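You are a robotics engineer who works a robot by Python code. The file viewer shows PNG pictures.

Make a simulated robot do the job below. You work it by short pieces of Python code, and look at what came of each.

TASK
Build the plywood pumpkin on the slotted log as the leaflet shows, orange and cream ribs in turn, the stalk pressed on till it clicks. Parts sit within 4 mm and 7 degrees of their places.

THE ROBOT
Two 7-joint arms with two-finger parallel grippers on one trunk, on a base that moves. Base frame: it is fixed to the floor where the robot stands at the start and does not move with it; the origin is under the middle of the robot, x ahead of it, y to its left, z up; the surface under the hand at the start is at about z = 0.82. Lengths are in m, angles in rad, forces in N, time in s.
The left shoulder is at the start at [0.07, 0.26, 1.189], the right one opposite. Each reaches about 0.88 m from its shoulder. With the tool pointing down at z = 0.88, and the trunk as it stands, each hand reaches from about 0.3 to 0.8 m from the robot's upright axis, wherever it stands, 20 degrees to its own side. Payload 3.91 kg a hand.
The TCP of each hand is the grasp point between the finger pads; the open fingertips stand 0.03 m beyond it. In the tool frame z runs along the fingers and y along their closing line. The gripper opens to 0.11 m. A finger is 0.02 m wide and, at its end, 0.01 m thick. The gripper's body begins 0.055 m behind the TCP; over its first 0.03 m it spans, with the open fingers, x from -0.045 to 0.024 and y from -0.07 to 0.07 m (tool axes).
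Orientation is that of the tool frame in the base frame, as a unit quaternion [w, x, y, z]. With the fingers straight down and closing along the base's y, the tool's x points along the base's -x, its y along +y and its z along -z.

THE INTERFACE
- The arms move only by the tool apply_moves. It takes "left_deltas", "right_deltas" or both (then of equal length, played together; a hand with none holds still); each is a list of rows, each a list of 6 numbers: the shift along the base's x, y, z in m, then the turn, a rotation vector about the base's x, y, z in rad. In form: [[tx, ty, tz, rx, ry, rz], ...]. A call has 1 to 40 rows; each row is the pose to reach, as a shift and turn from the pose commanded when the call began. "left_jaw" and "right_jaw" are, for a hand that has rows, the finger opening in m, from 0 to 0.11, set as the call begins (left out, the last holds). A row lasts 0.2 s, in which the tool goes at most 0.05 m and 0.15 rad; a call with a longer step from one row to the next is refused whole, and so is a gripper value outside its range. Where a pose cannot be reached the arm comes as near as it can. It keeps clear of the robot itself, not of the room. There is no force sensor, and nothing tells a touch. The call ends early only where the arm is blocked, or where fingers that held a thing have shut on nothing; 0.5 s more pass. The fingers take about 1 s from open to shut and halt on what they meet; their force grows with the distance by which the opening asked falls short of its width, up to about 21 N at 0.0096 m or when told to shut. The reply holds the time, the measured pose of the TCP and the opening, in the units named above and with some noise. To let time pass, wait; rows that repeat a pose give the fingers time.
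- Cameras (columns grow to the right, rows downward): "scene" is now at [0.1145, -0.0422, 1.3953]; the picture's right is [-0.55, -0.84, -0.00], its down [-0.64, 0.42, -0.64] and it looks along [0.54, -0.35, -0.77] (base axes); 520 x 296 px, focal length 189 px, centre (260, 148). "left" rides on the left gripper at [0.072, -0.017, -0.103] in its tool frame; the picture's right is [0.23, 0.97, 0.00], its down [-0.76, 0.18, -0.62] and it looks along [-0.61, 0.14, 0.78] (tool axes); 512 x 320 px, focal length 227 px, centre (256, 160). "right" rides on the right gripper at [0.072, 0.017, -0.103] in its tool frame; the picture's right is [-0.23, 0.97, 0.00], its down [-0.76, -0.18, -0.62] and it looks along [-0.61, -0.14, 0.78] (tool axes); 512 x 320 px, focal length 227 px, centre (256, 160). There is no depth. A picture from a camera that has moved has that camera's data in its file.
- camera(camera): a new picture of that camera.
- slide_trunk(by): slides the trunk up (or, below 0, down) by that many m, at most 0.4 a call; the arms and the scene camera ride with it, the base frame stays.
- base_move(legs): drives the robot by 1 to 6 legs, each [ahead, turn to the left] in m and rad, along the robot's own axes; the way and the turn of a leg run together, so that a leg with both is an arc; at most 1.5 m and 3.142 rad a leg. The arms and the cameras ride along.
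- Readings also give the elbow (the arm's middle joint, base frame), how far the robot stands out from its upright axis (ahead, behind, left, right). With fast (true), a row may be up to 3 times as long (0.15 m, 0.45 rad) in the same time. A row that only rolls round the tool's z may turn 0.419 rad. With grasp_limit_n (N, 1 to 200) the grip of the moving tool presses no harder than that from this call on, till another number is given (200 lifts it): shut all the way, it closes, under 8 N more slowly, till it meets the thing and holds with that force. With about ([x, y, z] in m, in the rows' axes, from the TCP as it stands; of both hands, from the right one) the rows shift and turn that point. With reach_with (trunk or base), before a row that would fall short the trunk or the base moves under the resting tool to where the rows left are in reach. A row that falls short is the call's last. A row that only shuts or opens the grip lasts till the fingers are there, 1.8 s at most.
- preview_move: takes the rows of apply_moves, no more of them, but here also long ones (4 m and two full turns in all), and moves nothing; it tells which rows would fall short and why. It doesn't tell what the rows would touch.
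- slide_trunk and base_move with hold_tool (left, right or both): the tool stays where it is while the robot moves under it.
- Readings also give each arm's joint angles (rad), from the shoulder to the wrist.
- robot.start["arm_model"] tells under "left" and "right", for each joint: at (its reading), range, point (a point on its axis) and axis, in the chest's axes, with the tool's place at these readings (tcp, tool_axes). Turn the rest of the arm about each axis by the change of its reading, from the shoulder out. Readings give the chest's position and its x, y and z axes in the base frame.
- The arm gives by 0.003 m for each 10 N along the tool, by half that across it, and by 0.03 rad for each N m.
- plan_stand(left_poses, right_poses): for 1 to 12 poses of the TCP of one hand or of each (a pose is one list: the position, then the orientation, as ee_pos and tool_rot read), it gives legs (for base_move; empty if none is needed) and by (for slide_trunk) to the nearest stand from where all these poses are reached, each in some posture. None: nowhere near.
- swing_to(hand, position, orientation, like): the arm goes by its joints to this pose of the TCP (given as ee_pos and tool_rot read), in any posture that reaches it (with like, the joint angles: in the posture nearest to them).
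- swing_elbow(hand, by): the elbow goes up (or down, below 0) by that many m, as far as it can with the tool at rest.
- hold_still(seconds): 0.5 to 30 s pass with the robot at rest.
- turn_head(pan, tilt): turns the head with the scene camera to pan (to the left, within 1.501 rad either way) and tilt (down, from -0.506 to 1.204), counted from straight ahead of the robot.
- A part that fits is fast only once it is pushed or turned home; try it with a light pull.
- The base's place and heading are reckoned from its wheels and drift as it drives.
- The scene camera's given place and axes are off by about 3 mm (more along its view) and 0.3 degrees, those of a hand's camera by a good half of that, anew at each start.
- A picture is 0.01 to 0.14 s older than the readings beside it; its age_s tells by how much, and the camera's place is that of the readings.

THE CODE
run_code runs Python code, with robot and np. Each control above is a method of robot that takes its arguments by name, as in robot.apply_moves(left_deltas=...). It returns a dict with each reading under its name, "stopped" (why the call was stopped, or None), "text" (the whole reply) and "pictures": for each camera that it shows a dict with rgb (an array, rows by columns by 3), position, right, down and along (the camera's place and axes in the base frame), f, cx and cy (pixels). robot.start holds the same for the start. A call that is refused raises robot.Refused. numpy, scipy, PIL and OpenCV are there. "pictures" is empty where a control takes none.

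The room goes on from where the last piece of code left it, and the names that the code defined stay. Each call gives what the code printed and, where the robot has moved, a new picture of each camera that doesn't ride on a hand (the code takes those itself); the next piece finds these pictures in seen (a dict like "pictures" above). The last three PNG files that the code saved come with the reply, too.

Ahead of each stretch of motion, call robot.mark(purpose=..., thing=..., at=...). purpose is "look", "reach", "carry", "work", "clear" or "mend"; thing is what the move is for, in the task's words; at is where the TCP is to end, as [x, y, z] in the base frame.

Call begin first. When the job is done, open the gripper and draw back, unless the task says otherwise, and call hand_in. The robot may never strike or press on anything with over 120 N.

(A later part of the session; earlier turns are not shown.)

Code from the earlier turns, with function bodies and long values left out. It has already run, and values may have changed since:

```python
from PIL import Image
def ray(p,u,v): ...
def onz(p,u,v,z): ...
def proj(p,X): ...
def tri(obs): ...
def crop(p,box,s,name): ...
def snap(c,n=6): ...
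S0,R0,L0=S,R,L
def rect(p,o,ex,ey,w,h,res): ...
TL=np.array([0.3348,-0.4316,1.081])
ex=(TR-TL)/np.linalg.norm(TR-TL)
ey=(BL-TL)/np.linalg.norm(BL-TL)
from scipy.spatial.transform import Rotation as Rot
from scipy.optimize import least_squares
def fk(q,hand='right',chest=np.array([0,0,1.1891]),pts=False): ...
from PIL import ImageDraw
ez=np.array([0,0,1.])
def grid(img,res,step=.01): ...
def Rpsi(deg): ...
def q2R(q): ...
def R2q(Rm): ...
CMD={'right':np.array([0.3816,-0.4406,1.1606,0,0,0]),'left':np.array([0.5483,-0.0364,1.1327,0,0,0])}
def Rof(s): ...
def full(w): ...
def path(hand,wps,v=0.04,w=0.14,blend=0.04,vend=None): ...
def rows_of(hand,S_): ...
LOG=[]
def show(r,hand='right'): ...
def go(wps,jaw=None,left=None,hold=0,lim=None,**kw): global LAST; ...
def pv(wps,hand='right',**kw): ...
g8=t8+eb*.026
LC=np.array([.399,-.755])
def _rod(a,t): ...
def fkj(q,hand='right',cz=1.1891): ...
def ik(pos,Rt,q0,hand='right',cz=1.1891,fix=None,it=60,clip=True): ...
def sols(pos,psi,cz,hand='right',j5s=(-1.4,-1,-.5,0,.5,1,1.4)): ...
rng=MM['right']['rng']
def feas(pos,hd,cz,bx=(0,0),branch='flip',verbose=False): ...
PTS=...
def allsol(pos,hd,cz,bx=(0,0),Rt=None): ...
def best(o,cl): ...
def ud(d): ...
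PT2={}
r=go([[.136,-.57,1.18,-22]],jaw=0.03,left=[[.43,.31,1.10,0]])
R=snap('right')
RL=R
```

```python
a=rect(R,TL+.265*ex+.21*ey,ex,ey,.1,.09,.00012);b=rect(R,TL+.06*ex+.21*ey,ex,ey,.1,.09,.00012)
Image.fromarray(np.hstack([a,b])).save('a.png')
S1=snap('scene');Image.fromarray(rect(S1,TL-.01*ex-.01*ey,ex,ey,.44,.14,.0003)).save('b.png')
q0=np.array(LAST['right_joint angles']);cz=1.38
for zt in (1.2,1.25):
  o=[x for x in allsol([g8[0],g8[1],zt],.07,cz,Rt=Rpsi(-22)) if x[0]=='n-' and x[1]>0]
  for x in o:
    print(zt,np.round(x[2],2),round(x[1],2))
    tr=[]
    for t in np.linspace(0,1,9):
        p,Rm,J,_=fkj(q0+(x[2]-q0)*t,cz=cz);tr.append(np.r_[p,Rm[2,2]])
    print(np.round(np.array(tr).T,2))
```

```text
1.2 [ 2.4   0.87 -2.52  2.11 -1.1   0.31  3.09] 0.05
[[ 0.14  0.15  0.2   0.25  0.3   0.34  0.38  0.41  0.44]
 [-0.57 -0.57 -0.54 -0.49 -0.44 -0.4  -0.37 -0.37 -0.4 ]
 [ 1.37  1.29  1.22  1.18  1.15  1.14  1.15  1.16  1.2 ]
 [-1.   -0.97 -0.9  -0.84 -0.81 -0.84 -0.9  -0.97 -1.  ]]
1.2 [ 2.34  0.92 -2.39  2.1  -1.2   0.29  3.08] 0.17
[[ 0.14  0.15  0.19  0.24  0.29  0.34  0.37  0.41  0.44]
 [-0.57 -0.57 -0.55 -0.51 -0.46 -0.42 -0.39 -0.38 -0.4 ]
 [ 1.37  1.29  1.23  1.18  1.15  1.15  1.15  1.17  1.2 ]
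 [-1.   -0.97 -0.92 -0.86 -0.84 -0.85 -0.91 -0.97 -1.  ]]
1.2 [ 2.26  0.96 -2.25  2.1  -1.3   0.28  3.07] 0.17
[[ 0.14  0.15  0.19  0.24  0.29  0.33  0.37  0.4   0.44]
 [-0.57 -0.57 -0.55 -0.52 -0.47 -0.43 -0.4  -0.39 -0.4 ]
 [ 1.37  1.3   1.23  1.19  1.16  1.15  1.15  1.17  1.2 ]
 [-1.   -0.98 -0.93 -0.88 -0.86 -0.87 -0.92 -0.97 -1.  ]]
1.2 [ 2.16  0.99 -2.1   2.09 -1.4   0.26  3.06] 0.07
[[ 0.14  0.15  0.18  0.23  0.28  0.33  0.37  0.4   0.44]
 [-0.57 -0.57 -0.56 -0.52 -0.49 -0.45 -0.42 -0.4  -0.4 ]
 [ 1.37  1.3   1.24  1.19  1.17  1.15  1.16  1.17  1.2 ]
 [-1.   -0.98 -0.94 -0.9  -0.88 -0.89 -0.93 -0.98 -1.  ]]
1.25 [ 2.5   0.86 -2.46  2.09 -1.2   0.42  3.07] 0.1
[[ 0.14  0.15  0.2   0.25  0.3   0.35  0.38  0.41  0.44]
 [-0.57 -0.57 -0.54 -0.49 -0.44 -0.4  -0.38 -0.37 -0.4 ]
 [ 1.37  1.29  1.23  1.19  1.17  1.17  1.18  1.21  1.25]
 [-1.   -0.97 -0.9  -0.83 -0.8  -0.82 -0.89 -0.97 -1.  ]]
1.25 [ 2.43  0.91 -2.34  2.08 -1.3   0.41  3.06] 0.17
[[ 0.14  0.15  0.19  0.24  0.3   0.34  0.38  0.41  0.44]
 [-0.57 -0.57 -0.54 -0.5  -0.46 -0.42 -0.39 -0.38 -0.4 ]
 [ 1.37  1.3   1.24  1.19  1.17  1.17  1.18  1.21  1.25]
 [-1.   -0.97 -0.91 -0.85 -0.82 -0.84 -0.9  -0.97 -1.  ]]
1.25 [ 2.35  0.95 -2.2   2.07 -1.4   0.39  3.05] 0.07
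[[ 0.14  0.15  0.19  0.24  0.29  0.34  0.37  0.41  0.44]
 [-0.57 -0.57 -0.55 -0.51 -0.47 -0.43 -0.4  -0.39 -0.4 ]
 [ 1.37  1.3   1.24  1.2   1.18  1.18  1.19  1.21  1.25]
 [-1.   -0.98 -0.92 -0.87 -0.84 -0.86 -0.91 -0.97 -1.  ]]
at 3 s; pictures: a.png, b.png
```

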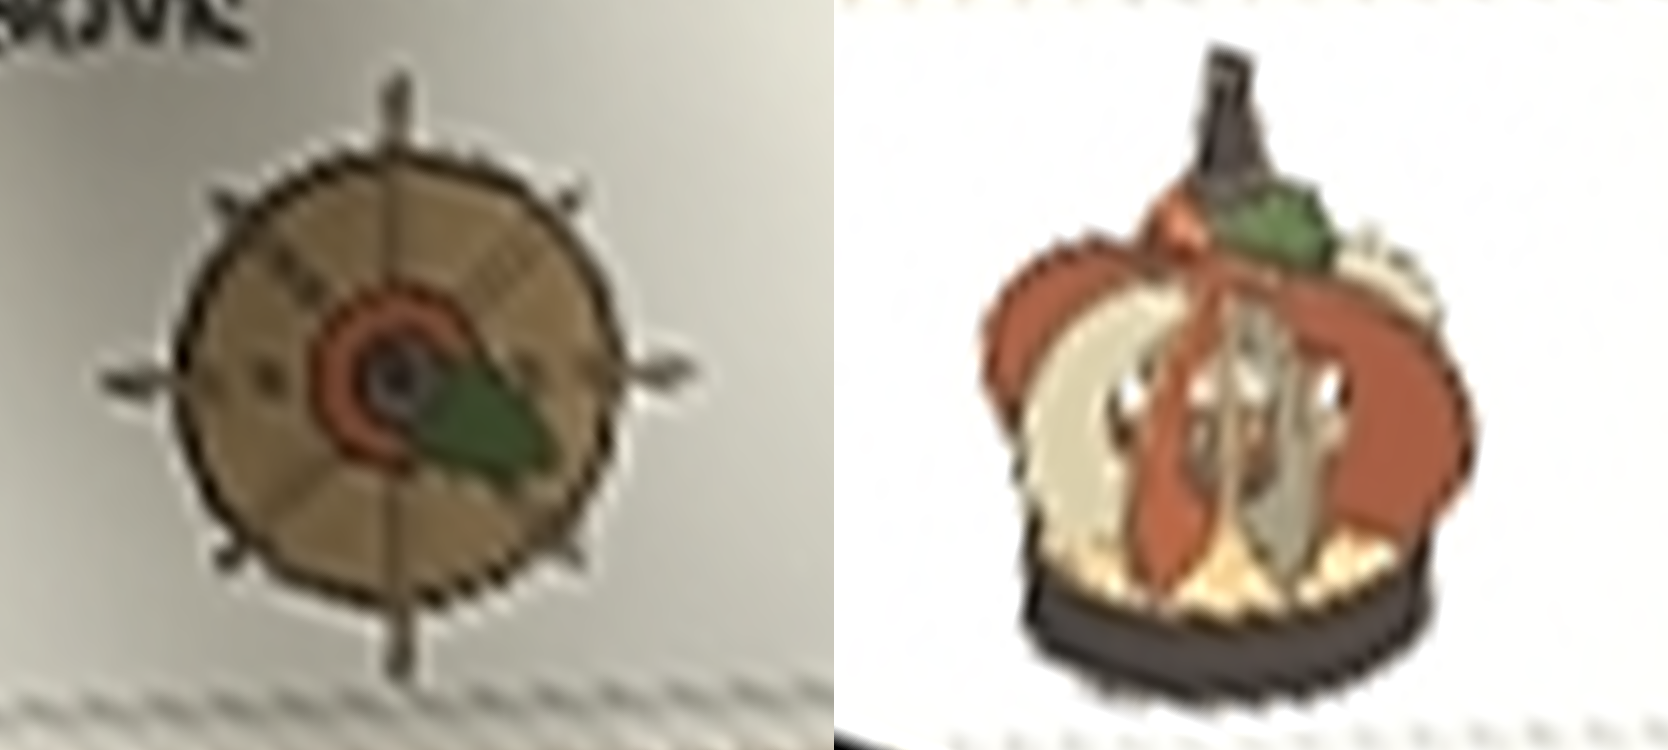

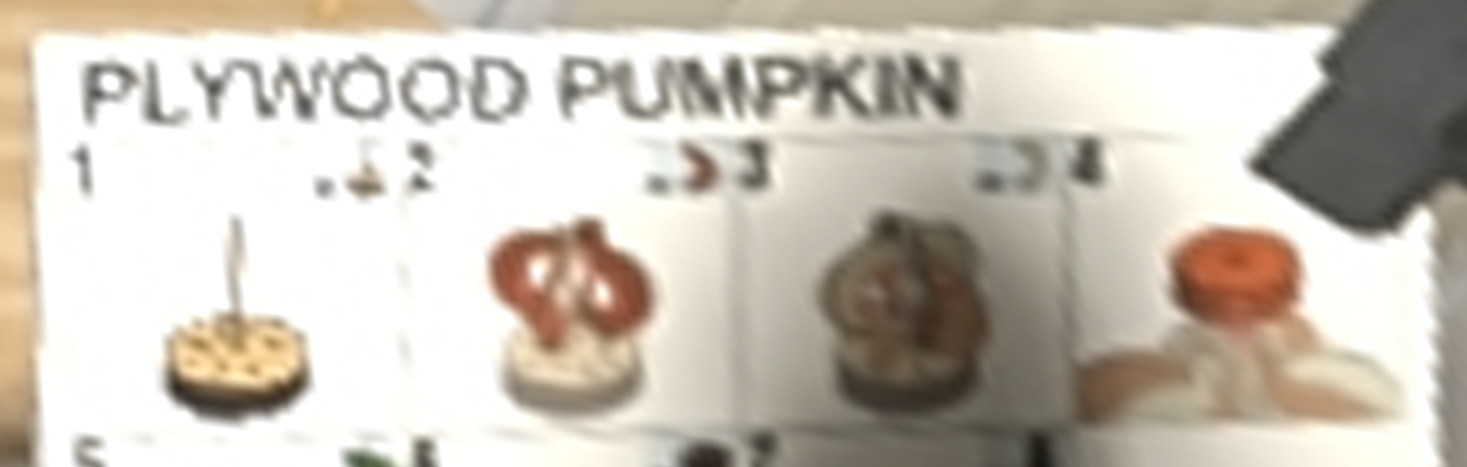

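```python
robot.mark(purpose='reach',thing='orange rib',at=[float(g8[0]),float(g8[1]),.95])
r=robot.slide_trunk(by=0.19);print(r['stopped'],r['chest position'],r['right_ee_pos'])
r=robot.base_move(legs=[[0,0.075]]);print(r['text'])
assert not r['stopped']
r=robot.swing_to(hand='right',position=[float(g8[0]),float(g8[1]),1.19],orientation=[float(x) for x in R2q(Rpsi(158))],like=[2.24,.96,-2.25,2.1,-1.3,.26,-.07])
CMD['right']=np.array([g8[0],g8[1],1.19,158,0,0]);show(r);print(r['text']);LAST=r
R=snap('right');R1=R
Image.fromarray(R['rgb']).resize((1536,960),Image.LANCZOS).save('a.png')
```

```text
None [0.0008, -0.0016, 1.3793] [0.1369, -0.5704, 1.3719]
clock: 7.0
left_ee_pos: [0.4039, 0.3417, 1.2882]
left_tool_rot: [0.0, -0.037, 0.999, 0.002]
left_gripper_width: 0.1098
left_joint angles: [2.429, 0.75, -2.162, 2.164, -1.272, 0.518, 2.876]
left_elbow: [0.2351, 0.5184, 1.588]
right_ee_pos: [0.1789, -0.5606, 1.3708]
right_tool_rot: [0.001, 0.152, 0.988, 0.002]
right_gripper_width: 0.0296
right_joint angles: [0.681, 2.553, -0.59, 2.204, -1.353, 0.761, 2.059]
right_elbow: [-0.065, -0.4921, 1.6332]
trunk travel left (down, up): [-0.888, 0.052]
robot x, y, heading: [0.0032, 0.0011, 0.075]
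stands out: [0.477, 0.284, 0.576, 0.633]
chest position: [-0.0005, -0.0021, 1.3785]
chest axes: [[0.9971, 0.076, 0.0003], [-0.076, 0.9971, 0.0014], [-0.0002, -0.0014, 1.0]]
head pan, tilt: [-0.578, 0.878]
t 10.7 stop None cmd [  0.4629  -0.3645   1.19   158.       0.       0.    ] err mm [ 0.6 -0.6 -0.2] mrad [-1.2  4.3 -2.6] jaw 0.0296 
  q [2.269, 0.955, -2.304, 2.103, -1.264, 0.264, -0.063] elbow [0.3072, -0.5338, 1.5157] chest [0.0003, 0.0003, 1.3788]
clock: 10.7
left_ee_pos: [0.4044, 0.3426, 1.2891]
left_tool_rot: [0.0, -0.037, 0.999, 0.001]
left_gripper_width: 0.1098
left_joint angles: [2.429, 0.75, -2.162, 2.164, -1.272, 0.518, 2.876]
left_elbow: [0.2372, 0.5192, 1.5907]
right_ee_pos: [0.4635, -0.3651, 1.1898]
right_tool_rot: [0.001, 0.981, -0.192, -0.002]
right_gripper_width: 0.0296
right_joint angles: [2.269, 0.955, -2.304, 2.103, -1.264, 0.264, -0.063]
right_elbow: [0.3072, -0.5338, 1.5157]
trunk travel left (down, up): [-0.888, 0.052]
robot x, y, heading: [0.0032, 0.0011, 0.074]
stands out: [0.518, 0.284, 0.578, 0.637]
chest position: [0.0003, 0.0003, 1.3788]
chest axes: [[0.9971, 0.0757, -0.0002], [-0.0757, 0.9971, 0.0001], [0.0002, -0.0001, 1.0]]
head pan, tilt: [-0.578, 0.878]
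at 11 s; pictures: scene, a.png
```

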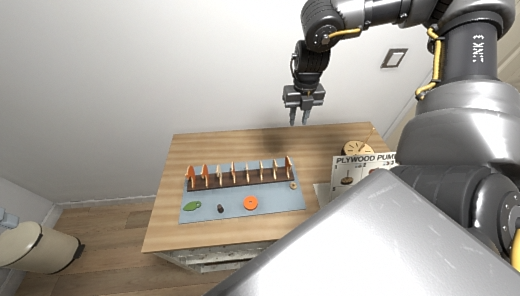

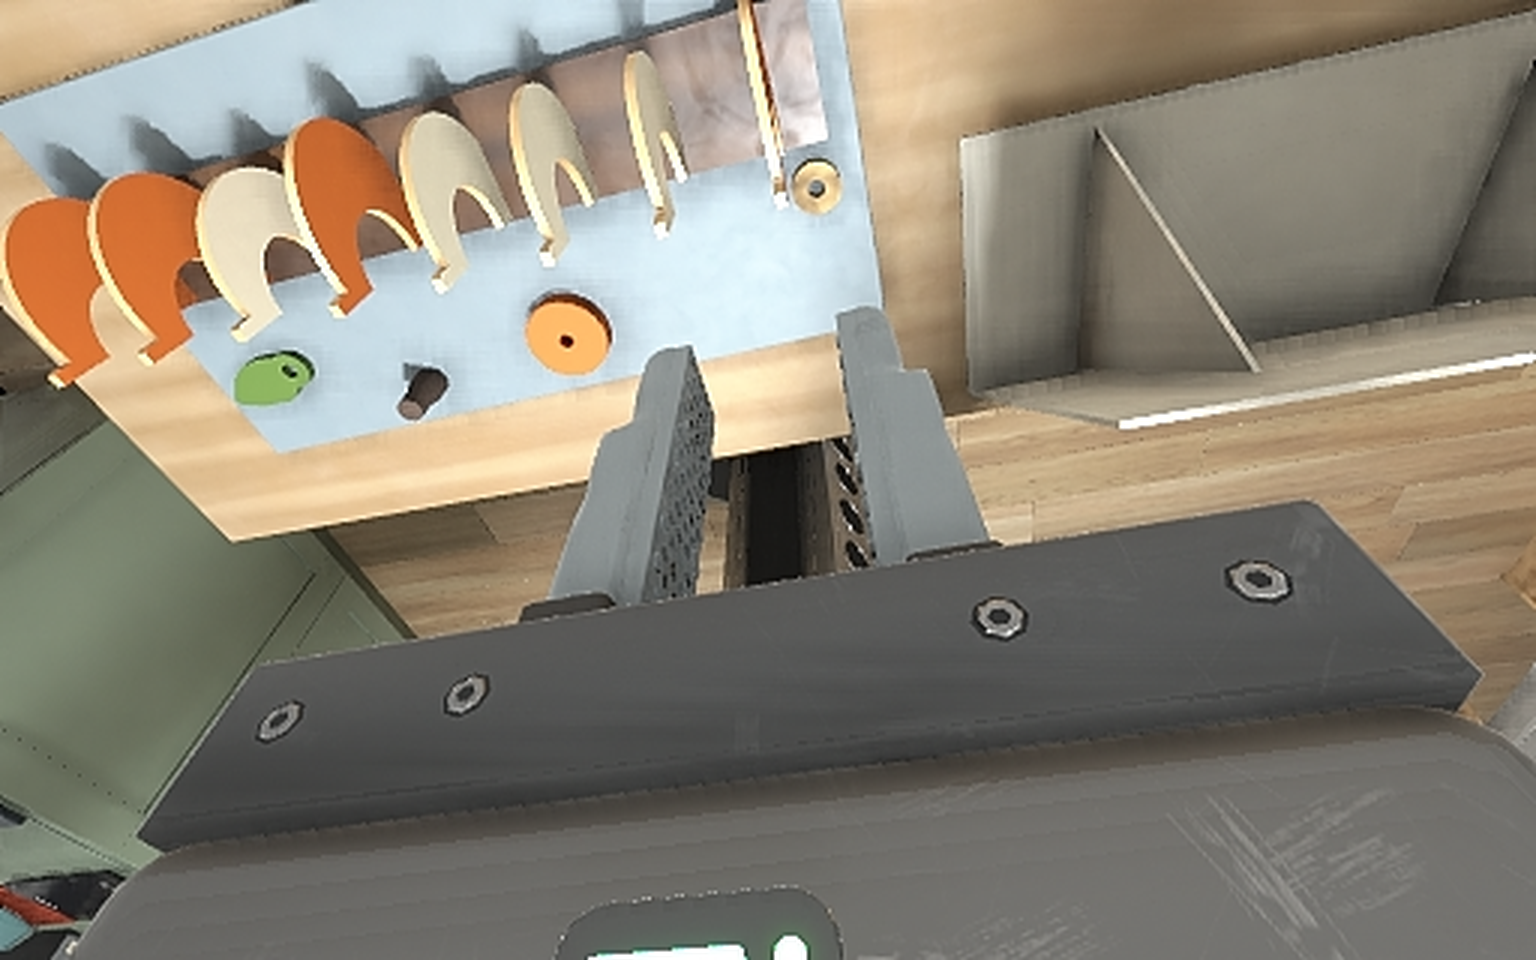

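```python
print({k:R1[k] for k in ('position','right','down','along')})
def toolcam(p,r):
    Rt=q2R(r['right_tool_rot']);return Rt.T@(p['position']-np.array(r['right_ee_pos'])),Rt.T@np.array([p['right'],p['down'],p['along']]).T
print(toolcam(R1,LAST));print(toolcam(RL,LOG[0][1]));print(toolcam(R0,robot.start))
def cropg(p,box,s,name,pts=None,lines=None,step=10):
    im=Image.fromarray(p['rgb']).crop(box);im=im.resize((im.width*s,im.height*s),Image.BICUBIC);d=ImageDraw.Draw(im,'RGBA')
    for u in range(-(-box[0]//step)*step,box[2],step):d.line([((u-box[0])*s,0),((u-box[0])*s,8)],fill=(0,0,255));d.text(((u-box[0])*s+2,8),str(u),fill=(0,0,255))
    for v in range(-(-box[1]//step)*step,box[3],step):d.line([(0,(v-box[1])*s),(8,(v-box[1])*s)],fill=(0,0,255));d.text((10,(v-box[1])*s-4),str(v),fill=(0,0,255))
    f=lambda X:[tuple(x) for x in (proj(p,np.atleast_2d(X))-box[:2])*s]
    if pts is not None:
        for x,y in f(pts):d.ellipse([x-3,y-3,x+3,y+3],outline=(255,0,255))
    for i,l in enumerate(lines or []):
        c=(0,255,0,230)
        if isinstance(l,tuple):l,c=l
        d.line(f(l),fill=c)
    if name:im.save(name)
    return im
cropg(R1,(0,0,150,135),10,'a.png');cropg(R1,(125,0,290,105),10,'b.png')
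for i,(u,v) in enumerate([(55,384),(145,359),(238,333),(337,312),(440,287),(549,262),(661,232),(782,202)]):
    print(i+1,onz(R1,u/3,v/3,.956))
print(tri([(R1,782/3,202/3),(R0,984/3,254/3)]),tri([(R1,661/3,232/3),(R0,1108/3,273/3)]),tri([(R1,549/3,262/3),(R0,1229/3,291/3)]),tri([(R1,440/3,287/3),(R0,1345/3,310/3)]),tri([(R1,337/3,312/3),(R0,1458/3,327/3)]),sep='\n')
print('washer',tri([(R1,817/3,186/3),(R0,920/3,112/3)]),'cap',tri([(R1,566/3,341/3),(R0,1318/3,54/3)]))
```

```text
{'position': array([ 0.5237, -0.4084,  1.2924]), 'right': array([-0.5778, -0.8162,  0.0022]), 'down': array([-0.6359,  0.4518,  0.6258]), 'along': array([-0.5117,  0.3603, -0.78  ])}
(array([ 0.0717,  0.0177, -0.1028]), array([[-0.2275, -0.7615, -0.607 ],
       [ 0.9738, -0.177 , -0.1429],
       [ 0.0013, -0.6236,  0.7818]]))
(array([ 0.0722,  0.0164, -0.103 ]), array([[-0.2279, -0.7615, -0.6067],
       [ 0.9737, -0.1774, -0.143 ],
       [ 0.0012, -0.6234,  0.782 ]]))
(array([ 0.073 ,  0.0164, -0.1024]), array([[-0.2295, -0.7613, -0.6063],
       [ 0.9733, -0.1822, -0.1397],
       [-0.0039, -0.6221,  0.7829]]))
1 [0.5948 0.0369 0.956 ]
2 [ 0.573  -0.0214  0.956 ]
3 [ 0.5517 -0.0786  0.956 ]
4 [ 0.5279 -0.1331  0.956 ]
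5 [ 0.5053 -0.1888  0.956 ]
6 [ 0.482  -0.2444  0.956 ]
7 [ 0.4607 -0.3004  0.956 ]
8 [ 0.4381 -0.3569  0.956 ]
(array([ 0.4393, -0.3563,  0.9614]), [array([-0.75,  0.71]), array([-1.02,  0.28])])
(array([ 0.4614, -0.3008,  0.9607]), [array([-0.5 ,  0.54]), array([-0.8 ,  0.16])])
(array([ 0.4825, -0.2461,  0.962 ]), [array([-0.5 ,  0.59]), array([-0.95,  0.12])])
(array([ 0.5054, -0.1908,  0.9614]), [array([-0.55,  0.69]), array([-1.19,  0.07])])
(array([ 0.5276, -0.135 ,  0.9608]), [array([-0.63,  0.8 ]), array([-1.49,  0.02])])
washer (array([ 0.4028, -0.3604,  0.8372]), [array([-0.86,  0.79]), array([-1.21,  0.45])]) cap (array([ 0.4205, -0.1569,  0.8477]), [array([-0.45,  0.56]), array([-1.21,  0.33])])
at 11 s; pictures: a.png, b.png
```

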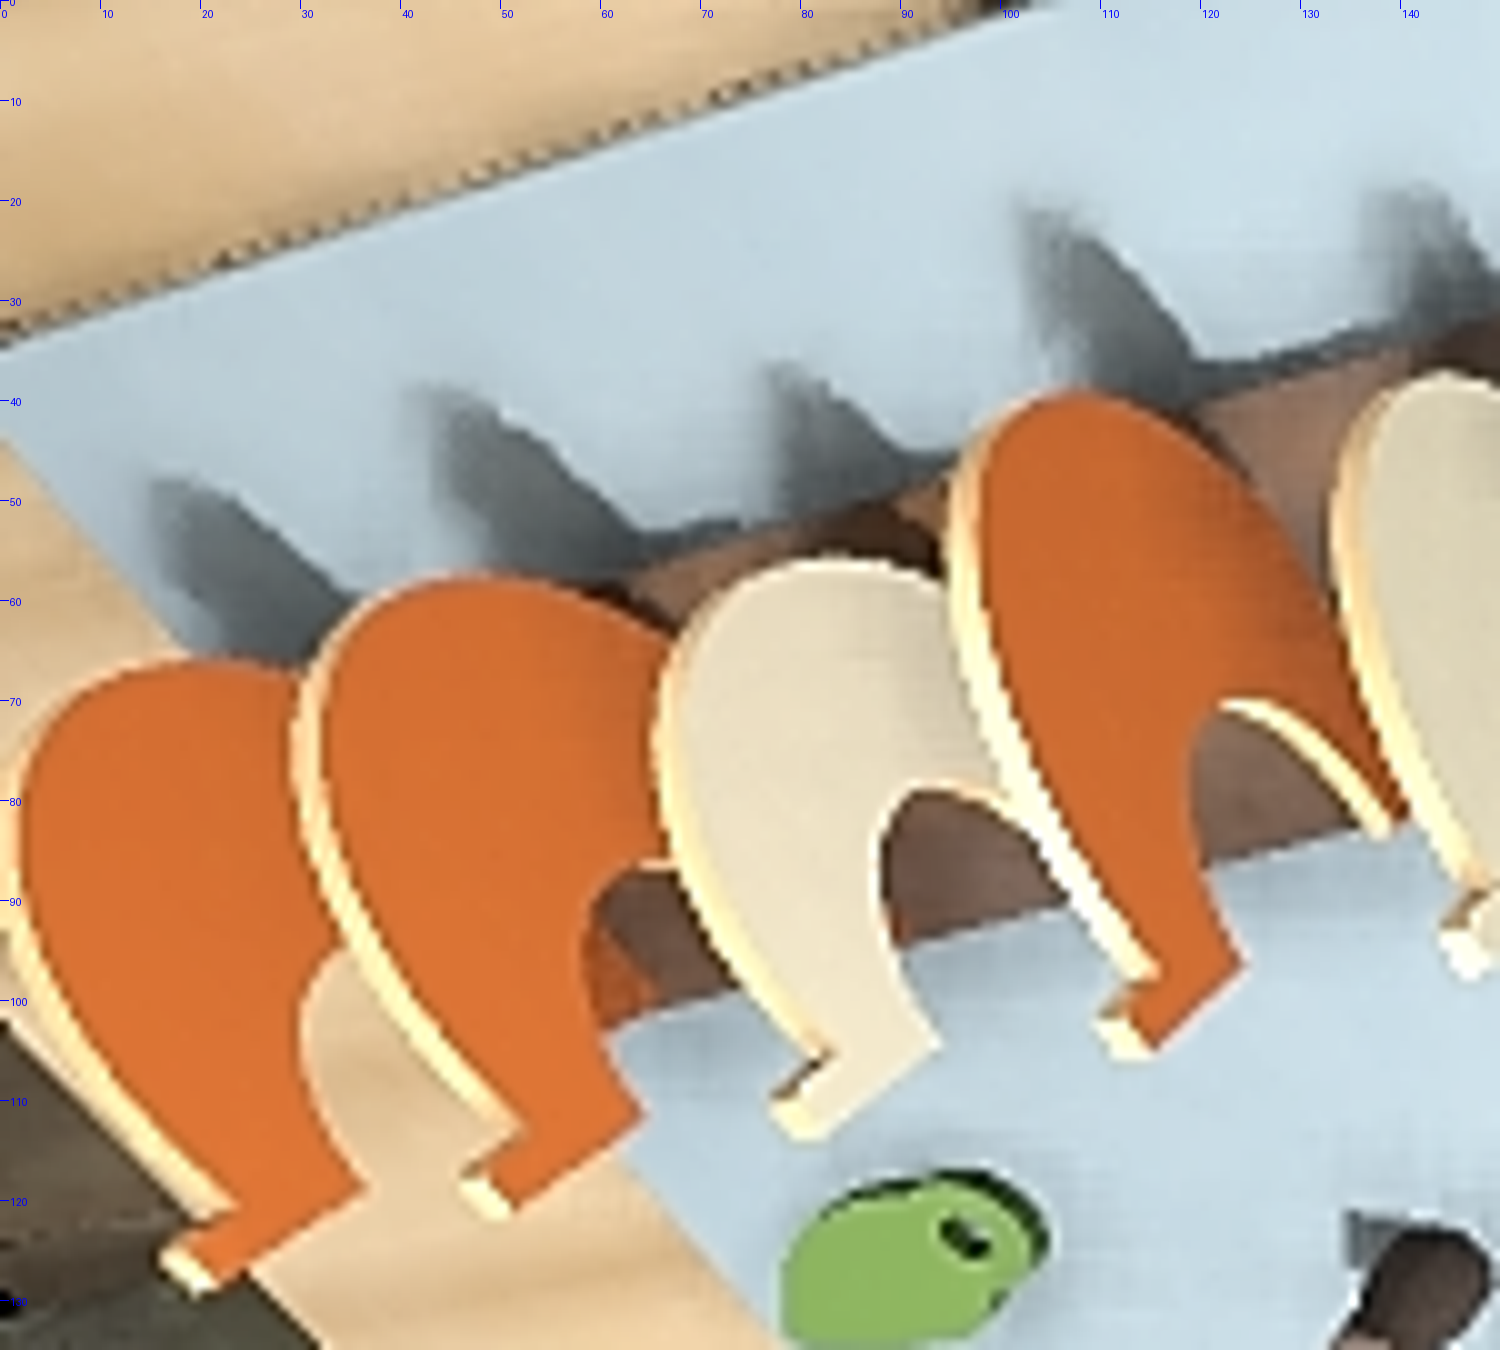

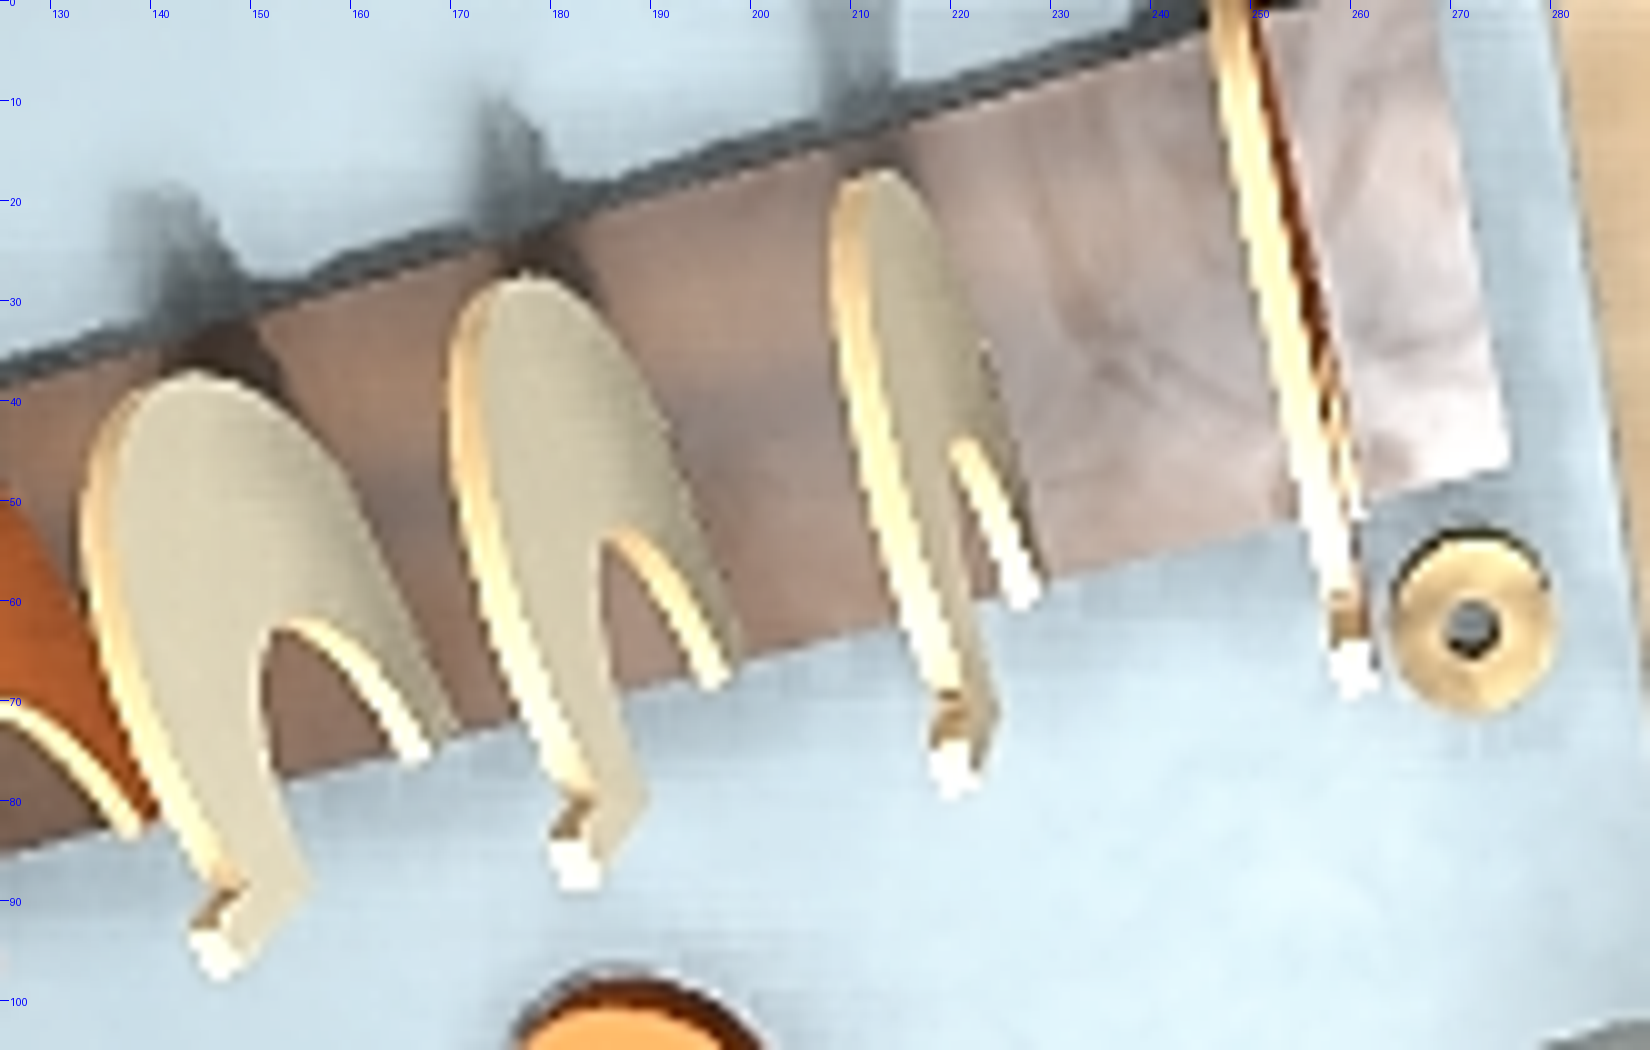

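```python
VIEWS={}
def look(name,n=4):
    p=snap('right',n);p['cmd']=CMD['right'].copy();p['rd']={k:v for k,v in LAST.items() if k not in('pictures','text')};VIEWS[name]=p
    return p
R1['cmd']=CMD['right'].copy();R1['rd']=LAST;VIEWS['r1']=R1
eb=ud(-21.8);ea=ud(-111.8)
g8=np.array([0.4387,-0.3567,0])+.027*eb
robot.mark(purpose='reach',thing='orange rib',at=[float(g8[0]),float(g8[1]),.952])
go([[g8[0],g8[1],1.005,158.2]])
R=look('r2');Image.fromarray(R['rgb']).resize((1536,960),Image.LANCZOS).save('a.png')
cropg(R,(190,0,330,170),7,'b.png',pts=[[0.4387,-0.3567,.96],np.r_[g8[:2],.946],np.r_[g8[:2],.975]])
```

```text
t 12.7 stop None cmd [  0.4638  -0.3667   1.005  158.2      0.       0.    ] err mm [ 1.1  0.5 -1.3] mrad [0.4 2.  0.2] jaw 0.0296 
  q [1.646, 0.979, -2.119, 1.937, -1.1, -0.127, -0.197] elbow [0.3432, -0.533, 1.3798] chest [0.0001, 0.0005, 1.3786]
at 13 s; pictures: scene, a.png, b.png
```

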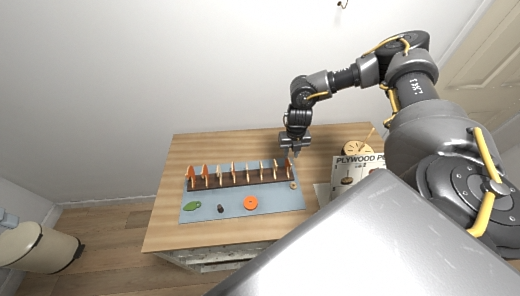

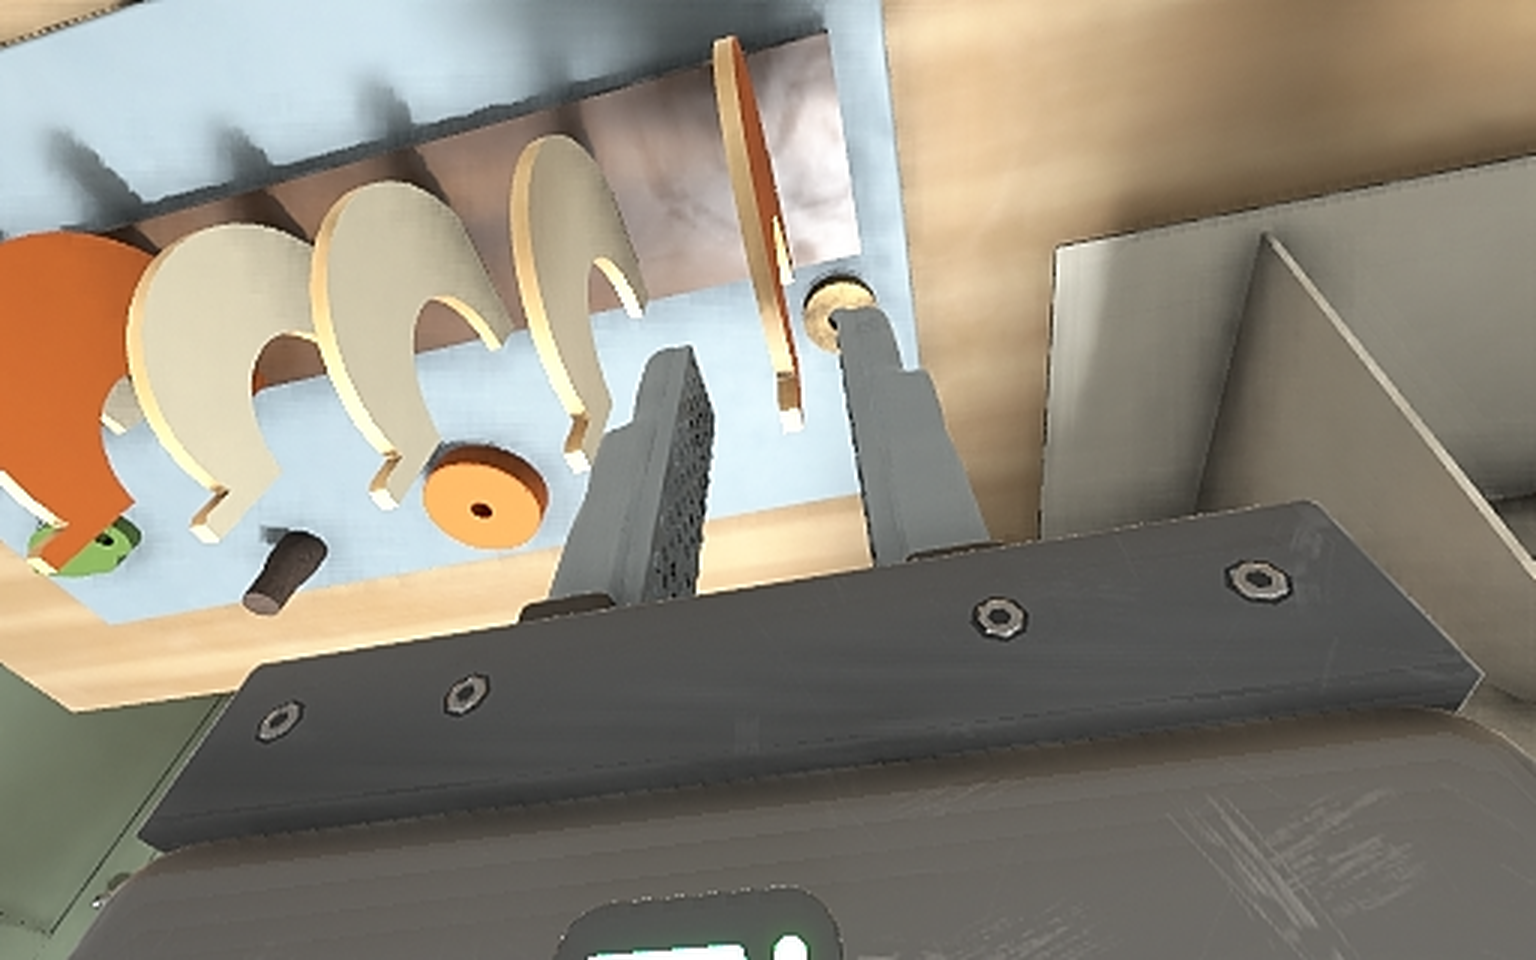

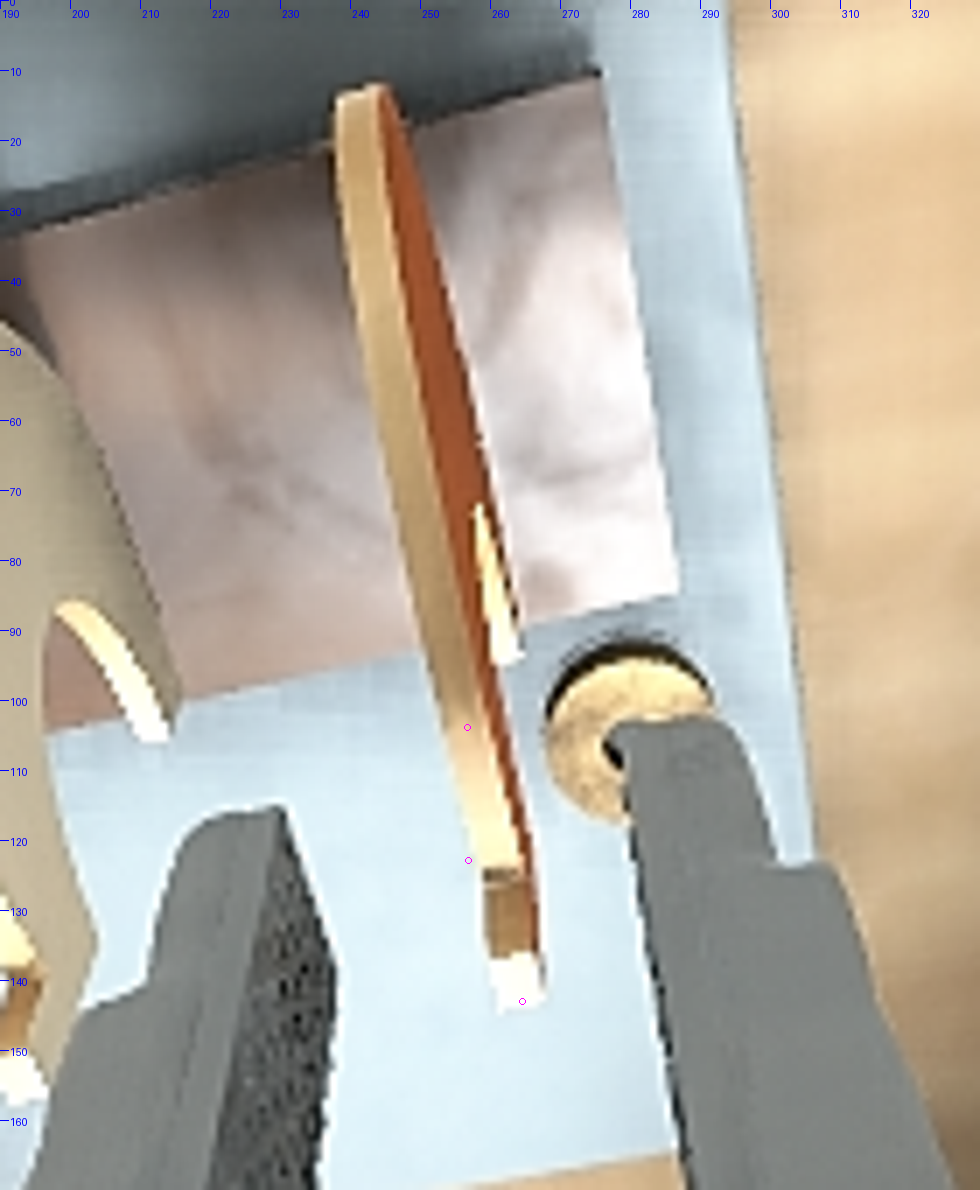

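```python
a_,b_=np.radians(13.19),np.radians(38.55)
Rc0=np.array([[-np.sin(a_),np.cos(a_),0],[-np.cos(b_)*np.cos(a_),-np.cos(b_)*np.sin(a_),-np.sin(b_)],[-np.sin(b_)*np.cos(a_),-np.sin(b_)*np.sin(a_),np.cos(b_)]]).T
tc0=np.array([.0723,.0169,-.1028]);print(Rc0)
CAL=dict(R=Rc0,t=tc0)
def camat(p,pos,Rt,cal=None):
    cal=cal or CAL;q=dict(p);M=Rt@cal['R'];q.update(position=pos+Rt@cal['t'],right=M[:,0],down=M[:,1],along=M[:,2]);return q
def camT(p,cal=None):return camat(p,np.zeros(3),np.eye(3),cal)
def camC(p,cal=None):return camat(p,p['cmd'][:3],Rof(p['cmd']),cal)
w=.0148
ls=[np.array([[.01,y,-.04],[.01,y,.03],[-.01,y,.03],[-.01,y,-.04]]) for y in (w,-w)]
cropg(camT(R),(170,90,340,215),9,'a.png',lines=ls)
cropg(R,(0,60,215,200),7,'b.png')
cropg(R,(70,170,440,260),4,'c.png')
```

```text
[[-0.2282 -0.7614 -0.6068]
 [ 0.9736 -0.1785 -0.1422]
 [ 0.     -0.6232  0.7821]]
at 13 s; pictures: a.png, b.png, c.png
```

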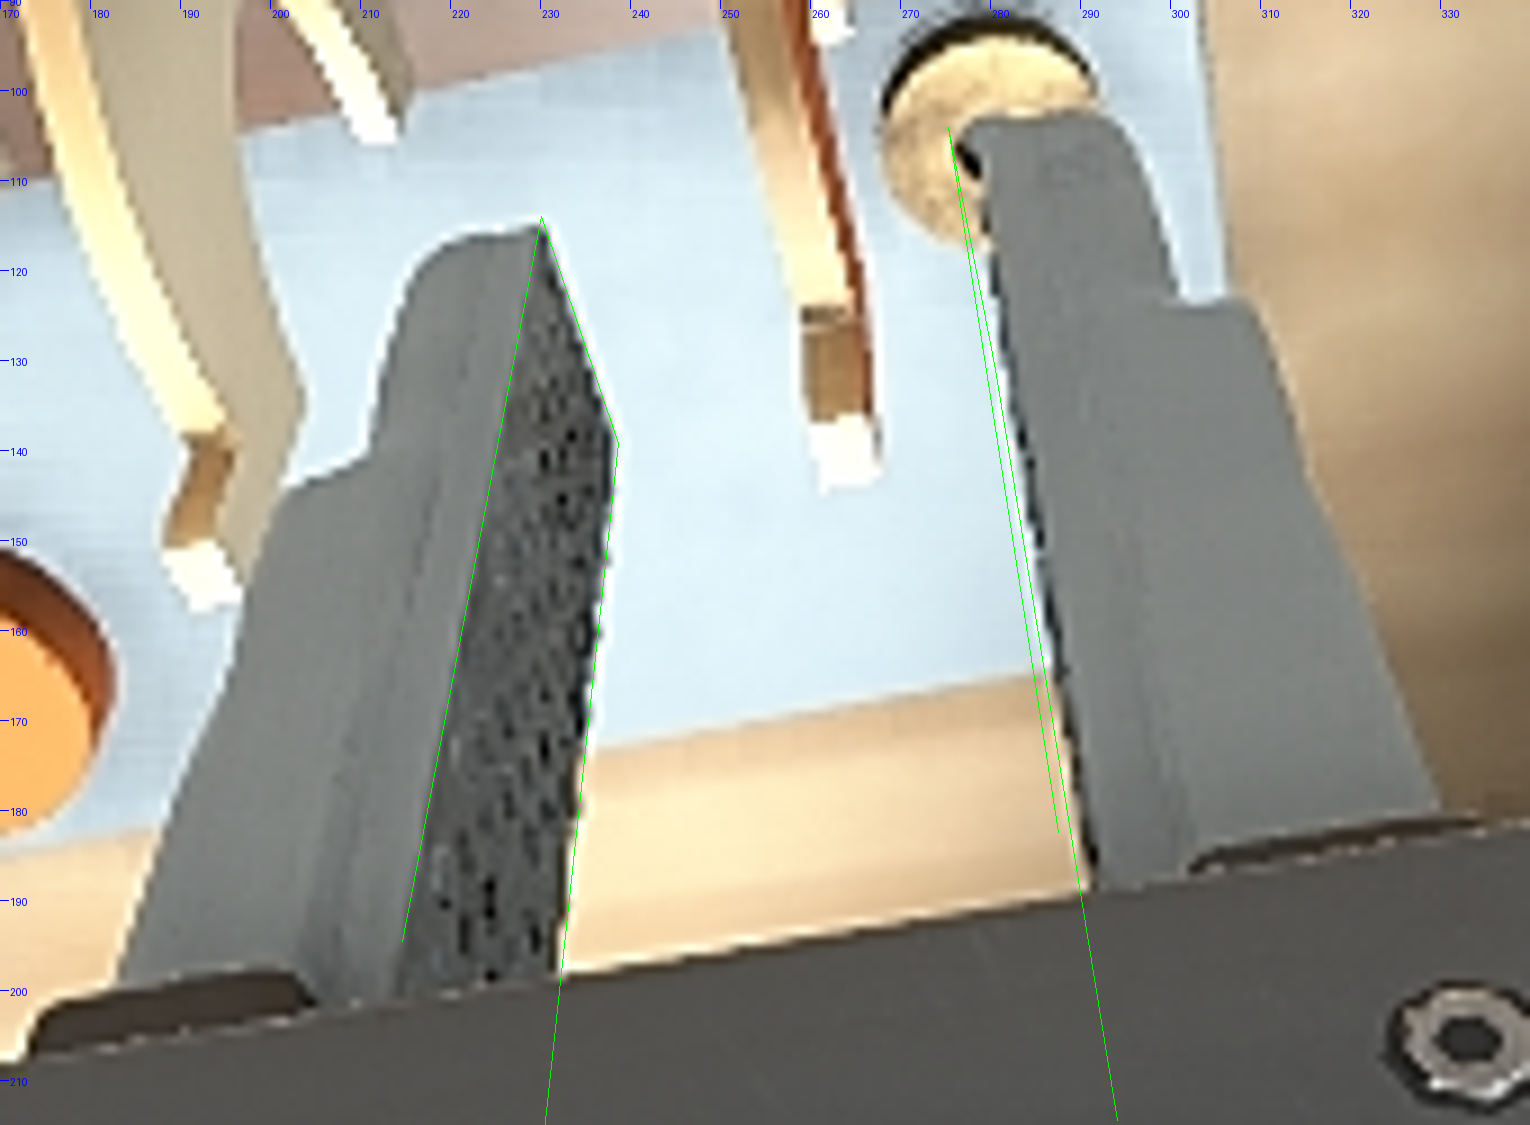

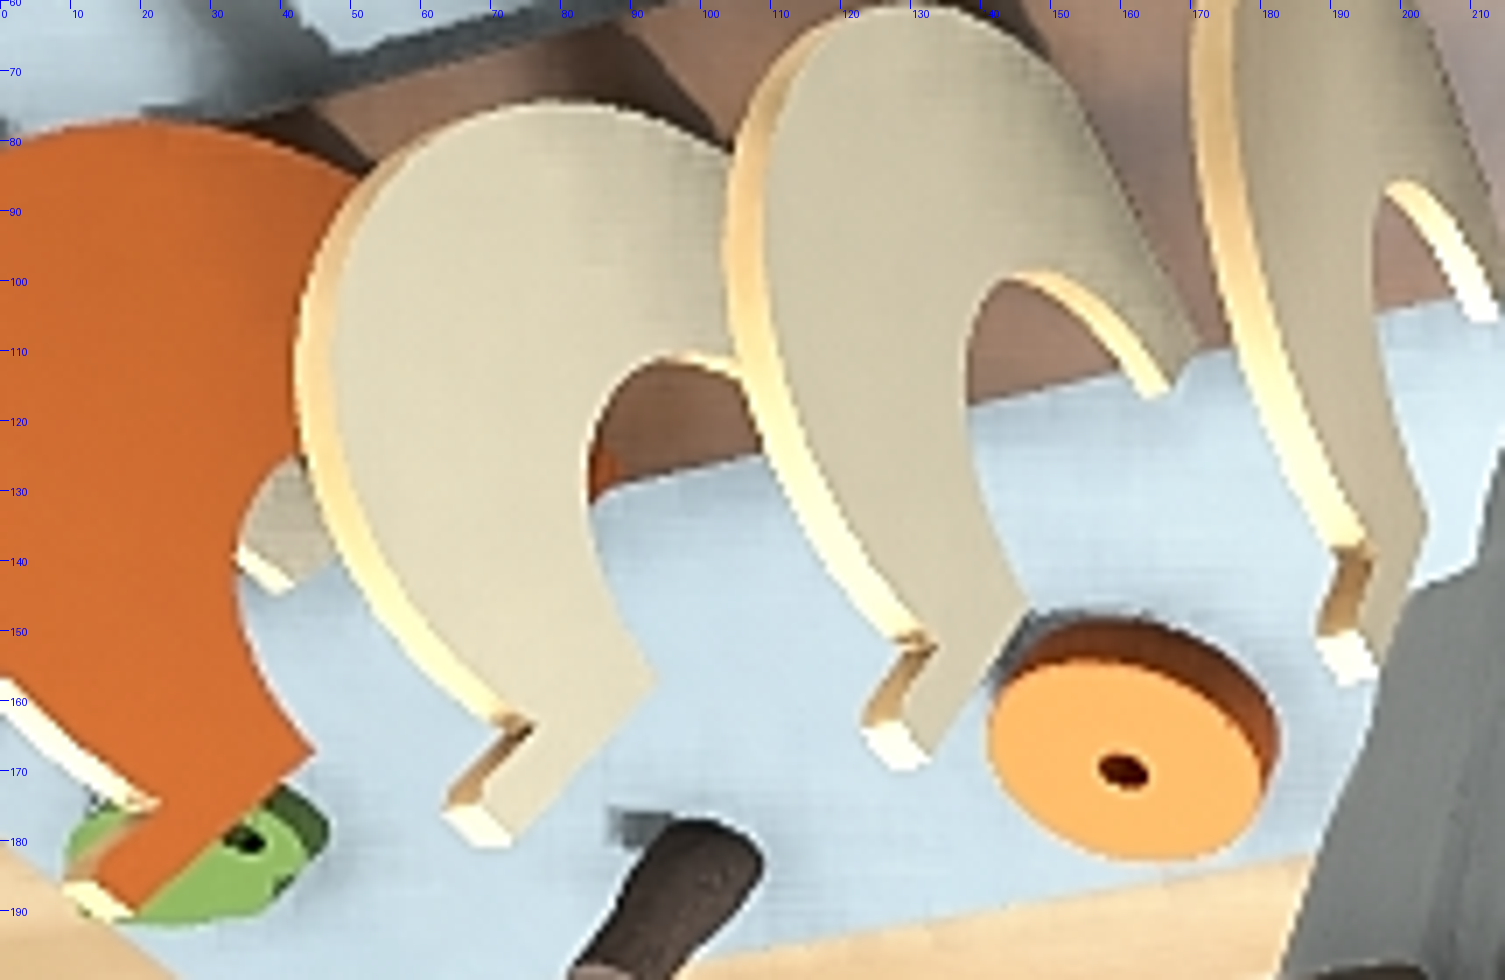

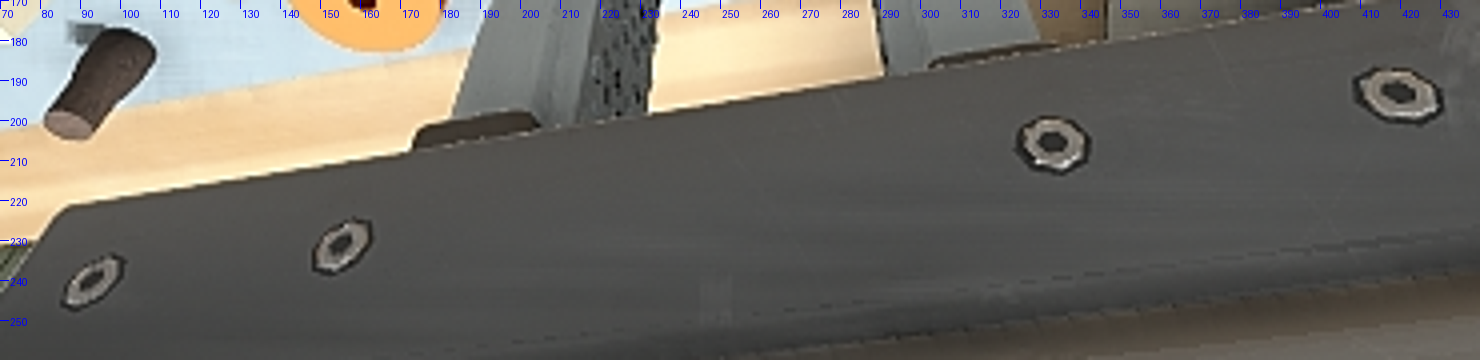

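```python
R0['cmd']=np.array([0.3816,-0.4406,1.1606,0,0,0]);R0['rd']=robot.start;VIEWS['r0']=R0
OBS={'r2':dict(t8=(263.7,140.2),t7=(192.6,154.),t6=(128,166.6),t5=(68.3,178),t4=(14,188.6),cap=(160.4,170.1),stalk=(87,201),rBR=(275.9,10.4),rFR=(287.1,84.4),foot=(352.3,82),tFL=(25,237.3),mFL=(36.7,208),leaf=(34.8,179.8)),
'r1':dict(t8=(260.2,66.9),t7=(220.3,76.8),t6=(182.5,86.5),t5=(146.5,95.3),t4=(112.3,103.8),cap=(188.7,113.7),stalk=(136.7,136),rFR=(276,46.5),wash=(272.3,62.8),foot=(320.7,46.7),tFL=(77.7,180.7),mFL=(93.7,151.3),lc=(373.3,141.3),leaf=(96.4,123.8)),
'r0':dict(t8=(327.8,84.7),t7=(369.7,91.2),t6=(410,97.2),t5=(448.3,103.3),t4=(486,109),rFR=(295.8,54.7),rBR=(286.7,95.8),wash=(306.7,37.3),cap=(439.3,18),lc=(255,28.7))}
SCREW=[(93.2,240.3),(155.4,231.3),(333.2,205.7),(419.6,193.3)]
def toolest(p,wc=2.):
    # mean of commanded pose, the move's reading and the picture's reading
    Rp=np.array([p['right'],p['down'],p['along']]).T@Rc0.T;Rp=Rot.from_matrix(Rp).as_matrix();pp=p['position']-Rp@tc0
    Rcm=Rof(p['cmd']);e=[np.r_[pp-p['cmd'][:3],Rot.from_matrix(Rp@Rcm.T).as_rotvec()],np.r_[np.array(p['rd']['right_ee_pos'])-p['cmd'][:3],Rot.from_matrix(q2R(p['rd']['right_tool_rot'])@Rcm.T).as_rotvec()]]
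    m=np.sum(e,0)/(2+wc);return p['cmd'][:3]+m[:3],Rot.from_rotvec(m[3:]).as_matrix()@Rcm,np.array(e)
def BA(OBS):
    vs=list(OBS);ns=sorted({k for v in OBS.values() for k in v});T={v:toolest(VIEWS[v]) for v in vs}
    X0=np.array([tri([(camat(VIEWS[v],*T[v][:2]),*OBS[v][n]) for v in vs if n in OBS[v]])[0] for n in ns])
    def un(x):
        cal=dict(t=tc0+x[:3],R=Rot.from_rotvec(x[3:6]).as_matrix()@Rc0);return cal,x[6:10],x[10:10+6*len(vs)].reshape(-1,6),x[10+6*len(vs):].reshape(-1,3)
    def f(x):
        cal,sc,dv,X=un(x);r=[x[:3]/.0012,x[3:6]/.003,(sc[:1]-.022)/.003]
        c=camT(R,cal);r.append(((proj(c,[[sc[0],y,sc[1]] for y in(-sc[2],-sc[3],sc[3],sc[2])])-SCREW)/.4).ravel())
        for v,d in zip(vs,dv):
            r.append(d/(np.array([.002,.002,.0005,.002,.002,.004]) if v=='r0' else np.array([.0005]*3+[.002]*3)))
            c=camat(VIEWS[v],T[v][0]+d[:3],Rot.from_rotvec(d[3:]).as_matrix()@T[v][1],cal)
            r.append(((proj(c,X[[ns.index(n) for n in OBS[v]]])-np.array(list(OBS[v].values())))/.35).ravel())
        return np.concatenate(r)
    s=least_squares(f,np.r_[np.zeros(6),.022,-.062,.05,.026,np.zeros(6*len(vs)),X0.ravel()],x_scale=.001,loss='soft_l1')
    cal,sc,dv,X=un(s.x);print('cost',s.cost,'mount',s.x[:6]*1e3,'screw',sc);print(dv*1e3)
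    return cal,dict(zip(ns,X)),{v:(T[v][0]+d[:3],Rot.from_rotvec(d[3:]).as_matrix()@T[v][1]) for v,d in zip(vs,dv)}
cal,PX,TP=BA(OBS)
for k,v in PX.items():print(k,v)
CAL=cal
d=PX['t8']-PX['t4'];print(np.degrees(np.arctan2(d[1],d[0])),np.linalg.norm(d)/4)
c2=camat(R,*TP['r2']);c1=camat(R1,*TP['r1'])
ims=[grid(rect(c,np.r_[PX[n][:2],.97]+ea*.002-eb*.02,eb,-ez,.11,.15,.0002),.0002) for c,n in ((c2,'t6'),(c2,'t4'),(c2,'t8'))]
Image.fromarray(np.hstack(ims)).save('a.png')
print('tab8 in tool',TP['r2'][1].T@(PX['t8']-TP['r2'][0]))
```

```text
cost 7.800947579319911 mount [-0.0327 -0.4217  0.0029  1.8828  0.5754 -0.9172] screw [ 0.0226 -0.0638  0.0465  0.0256]
[[ 0.0398  0.3414  0.0258  0.5253 -0.2391  1.5721]
 [-0.0235 -0.2498 -0.012  -1.1239  0.2734 -0.8211]
 [-0.2602 -1.0578 -0.0137 -0.3593  0.0946 -2.5575]]
cap [ 0.4213 -0.1565  0.8451]
foot [ 0.3678 -0.4509  0.8127]
lc [ 0.3349 -0.4326  1.0844]
leaf [0.5221 0.0402 0.8356]
mFL [0.4844 0.1231 0.8314]
rBR [ 0.4947 -0.4099  0.8411]
rFR [ 0.4244 -0.3823  0.8412]
stalk [ 0.4552 -0.0415  0.8743]
t4 [ 0.5291 -0.1343  0.9586]
t5 [ 0.5071 -0.1899  0.9586]
t6 [ 0.4847 -0.245   0.9582]
t7 [ 0.4629 -0.3007  0.9583]
t8 [ 0.4406 -0.3563  0.958 ]
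tFL [0.4504 0.2702 0.8218]
wash [ 0.4029 -0.3606  0.8352]
-111.72357372896867 0.05974849199272613
tab8 in tool [-0.0255 -0.0004  0.0465]
at 13 s; pictures: a.png
```

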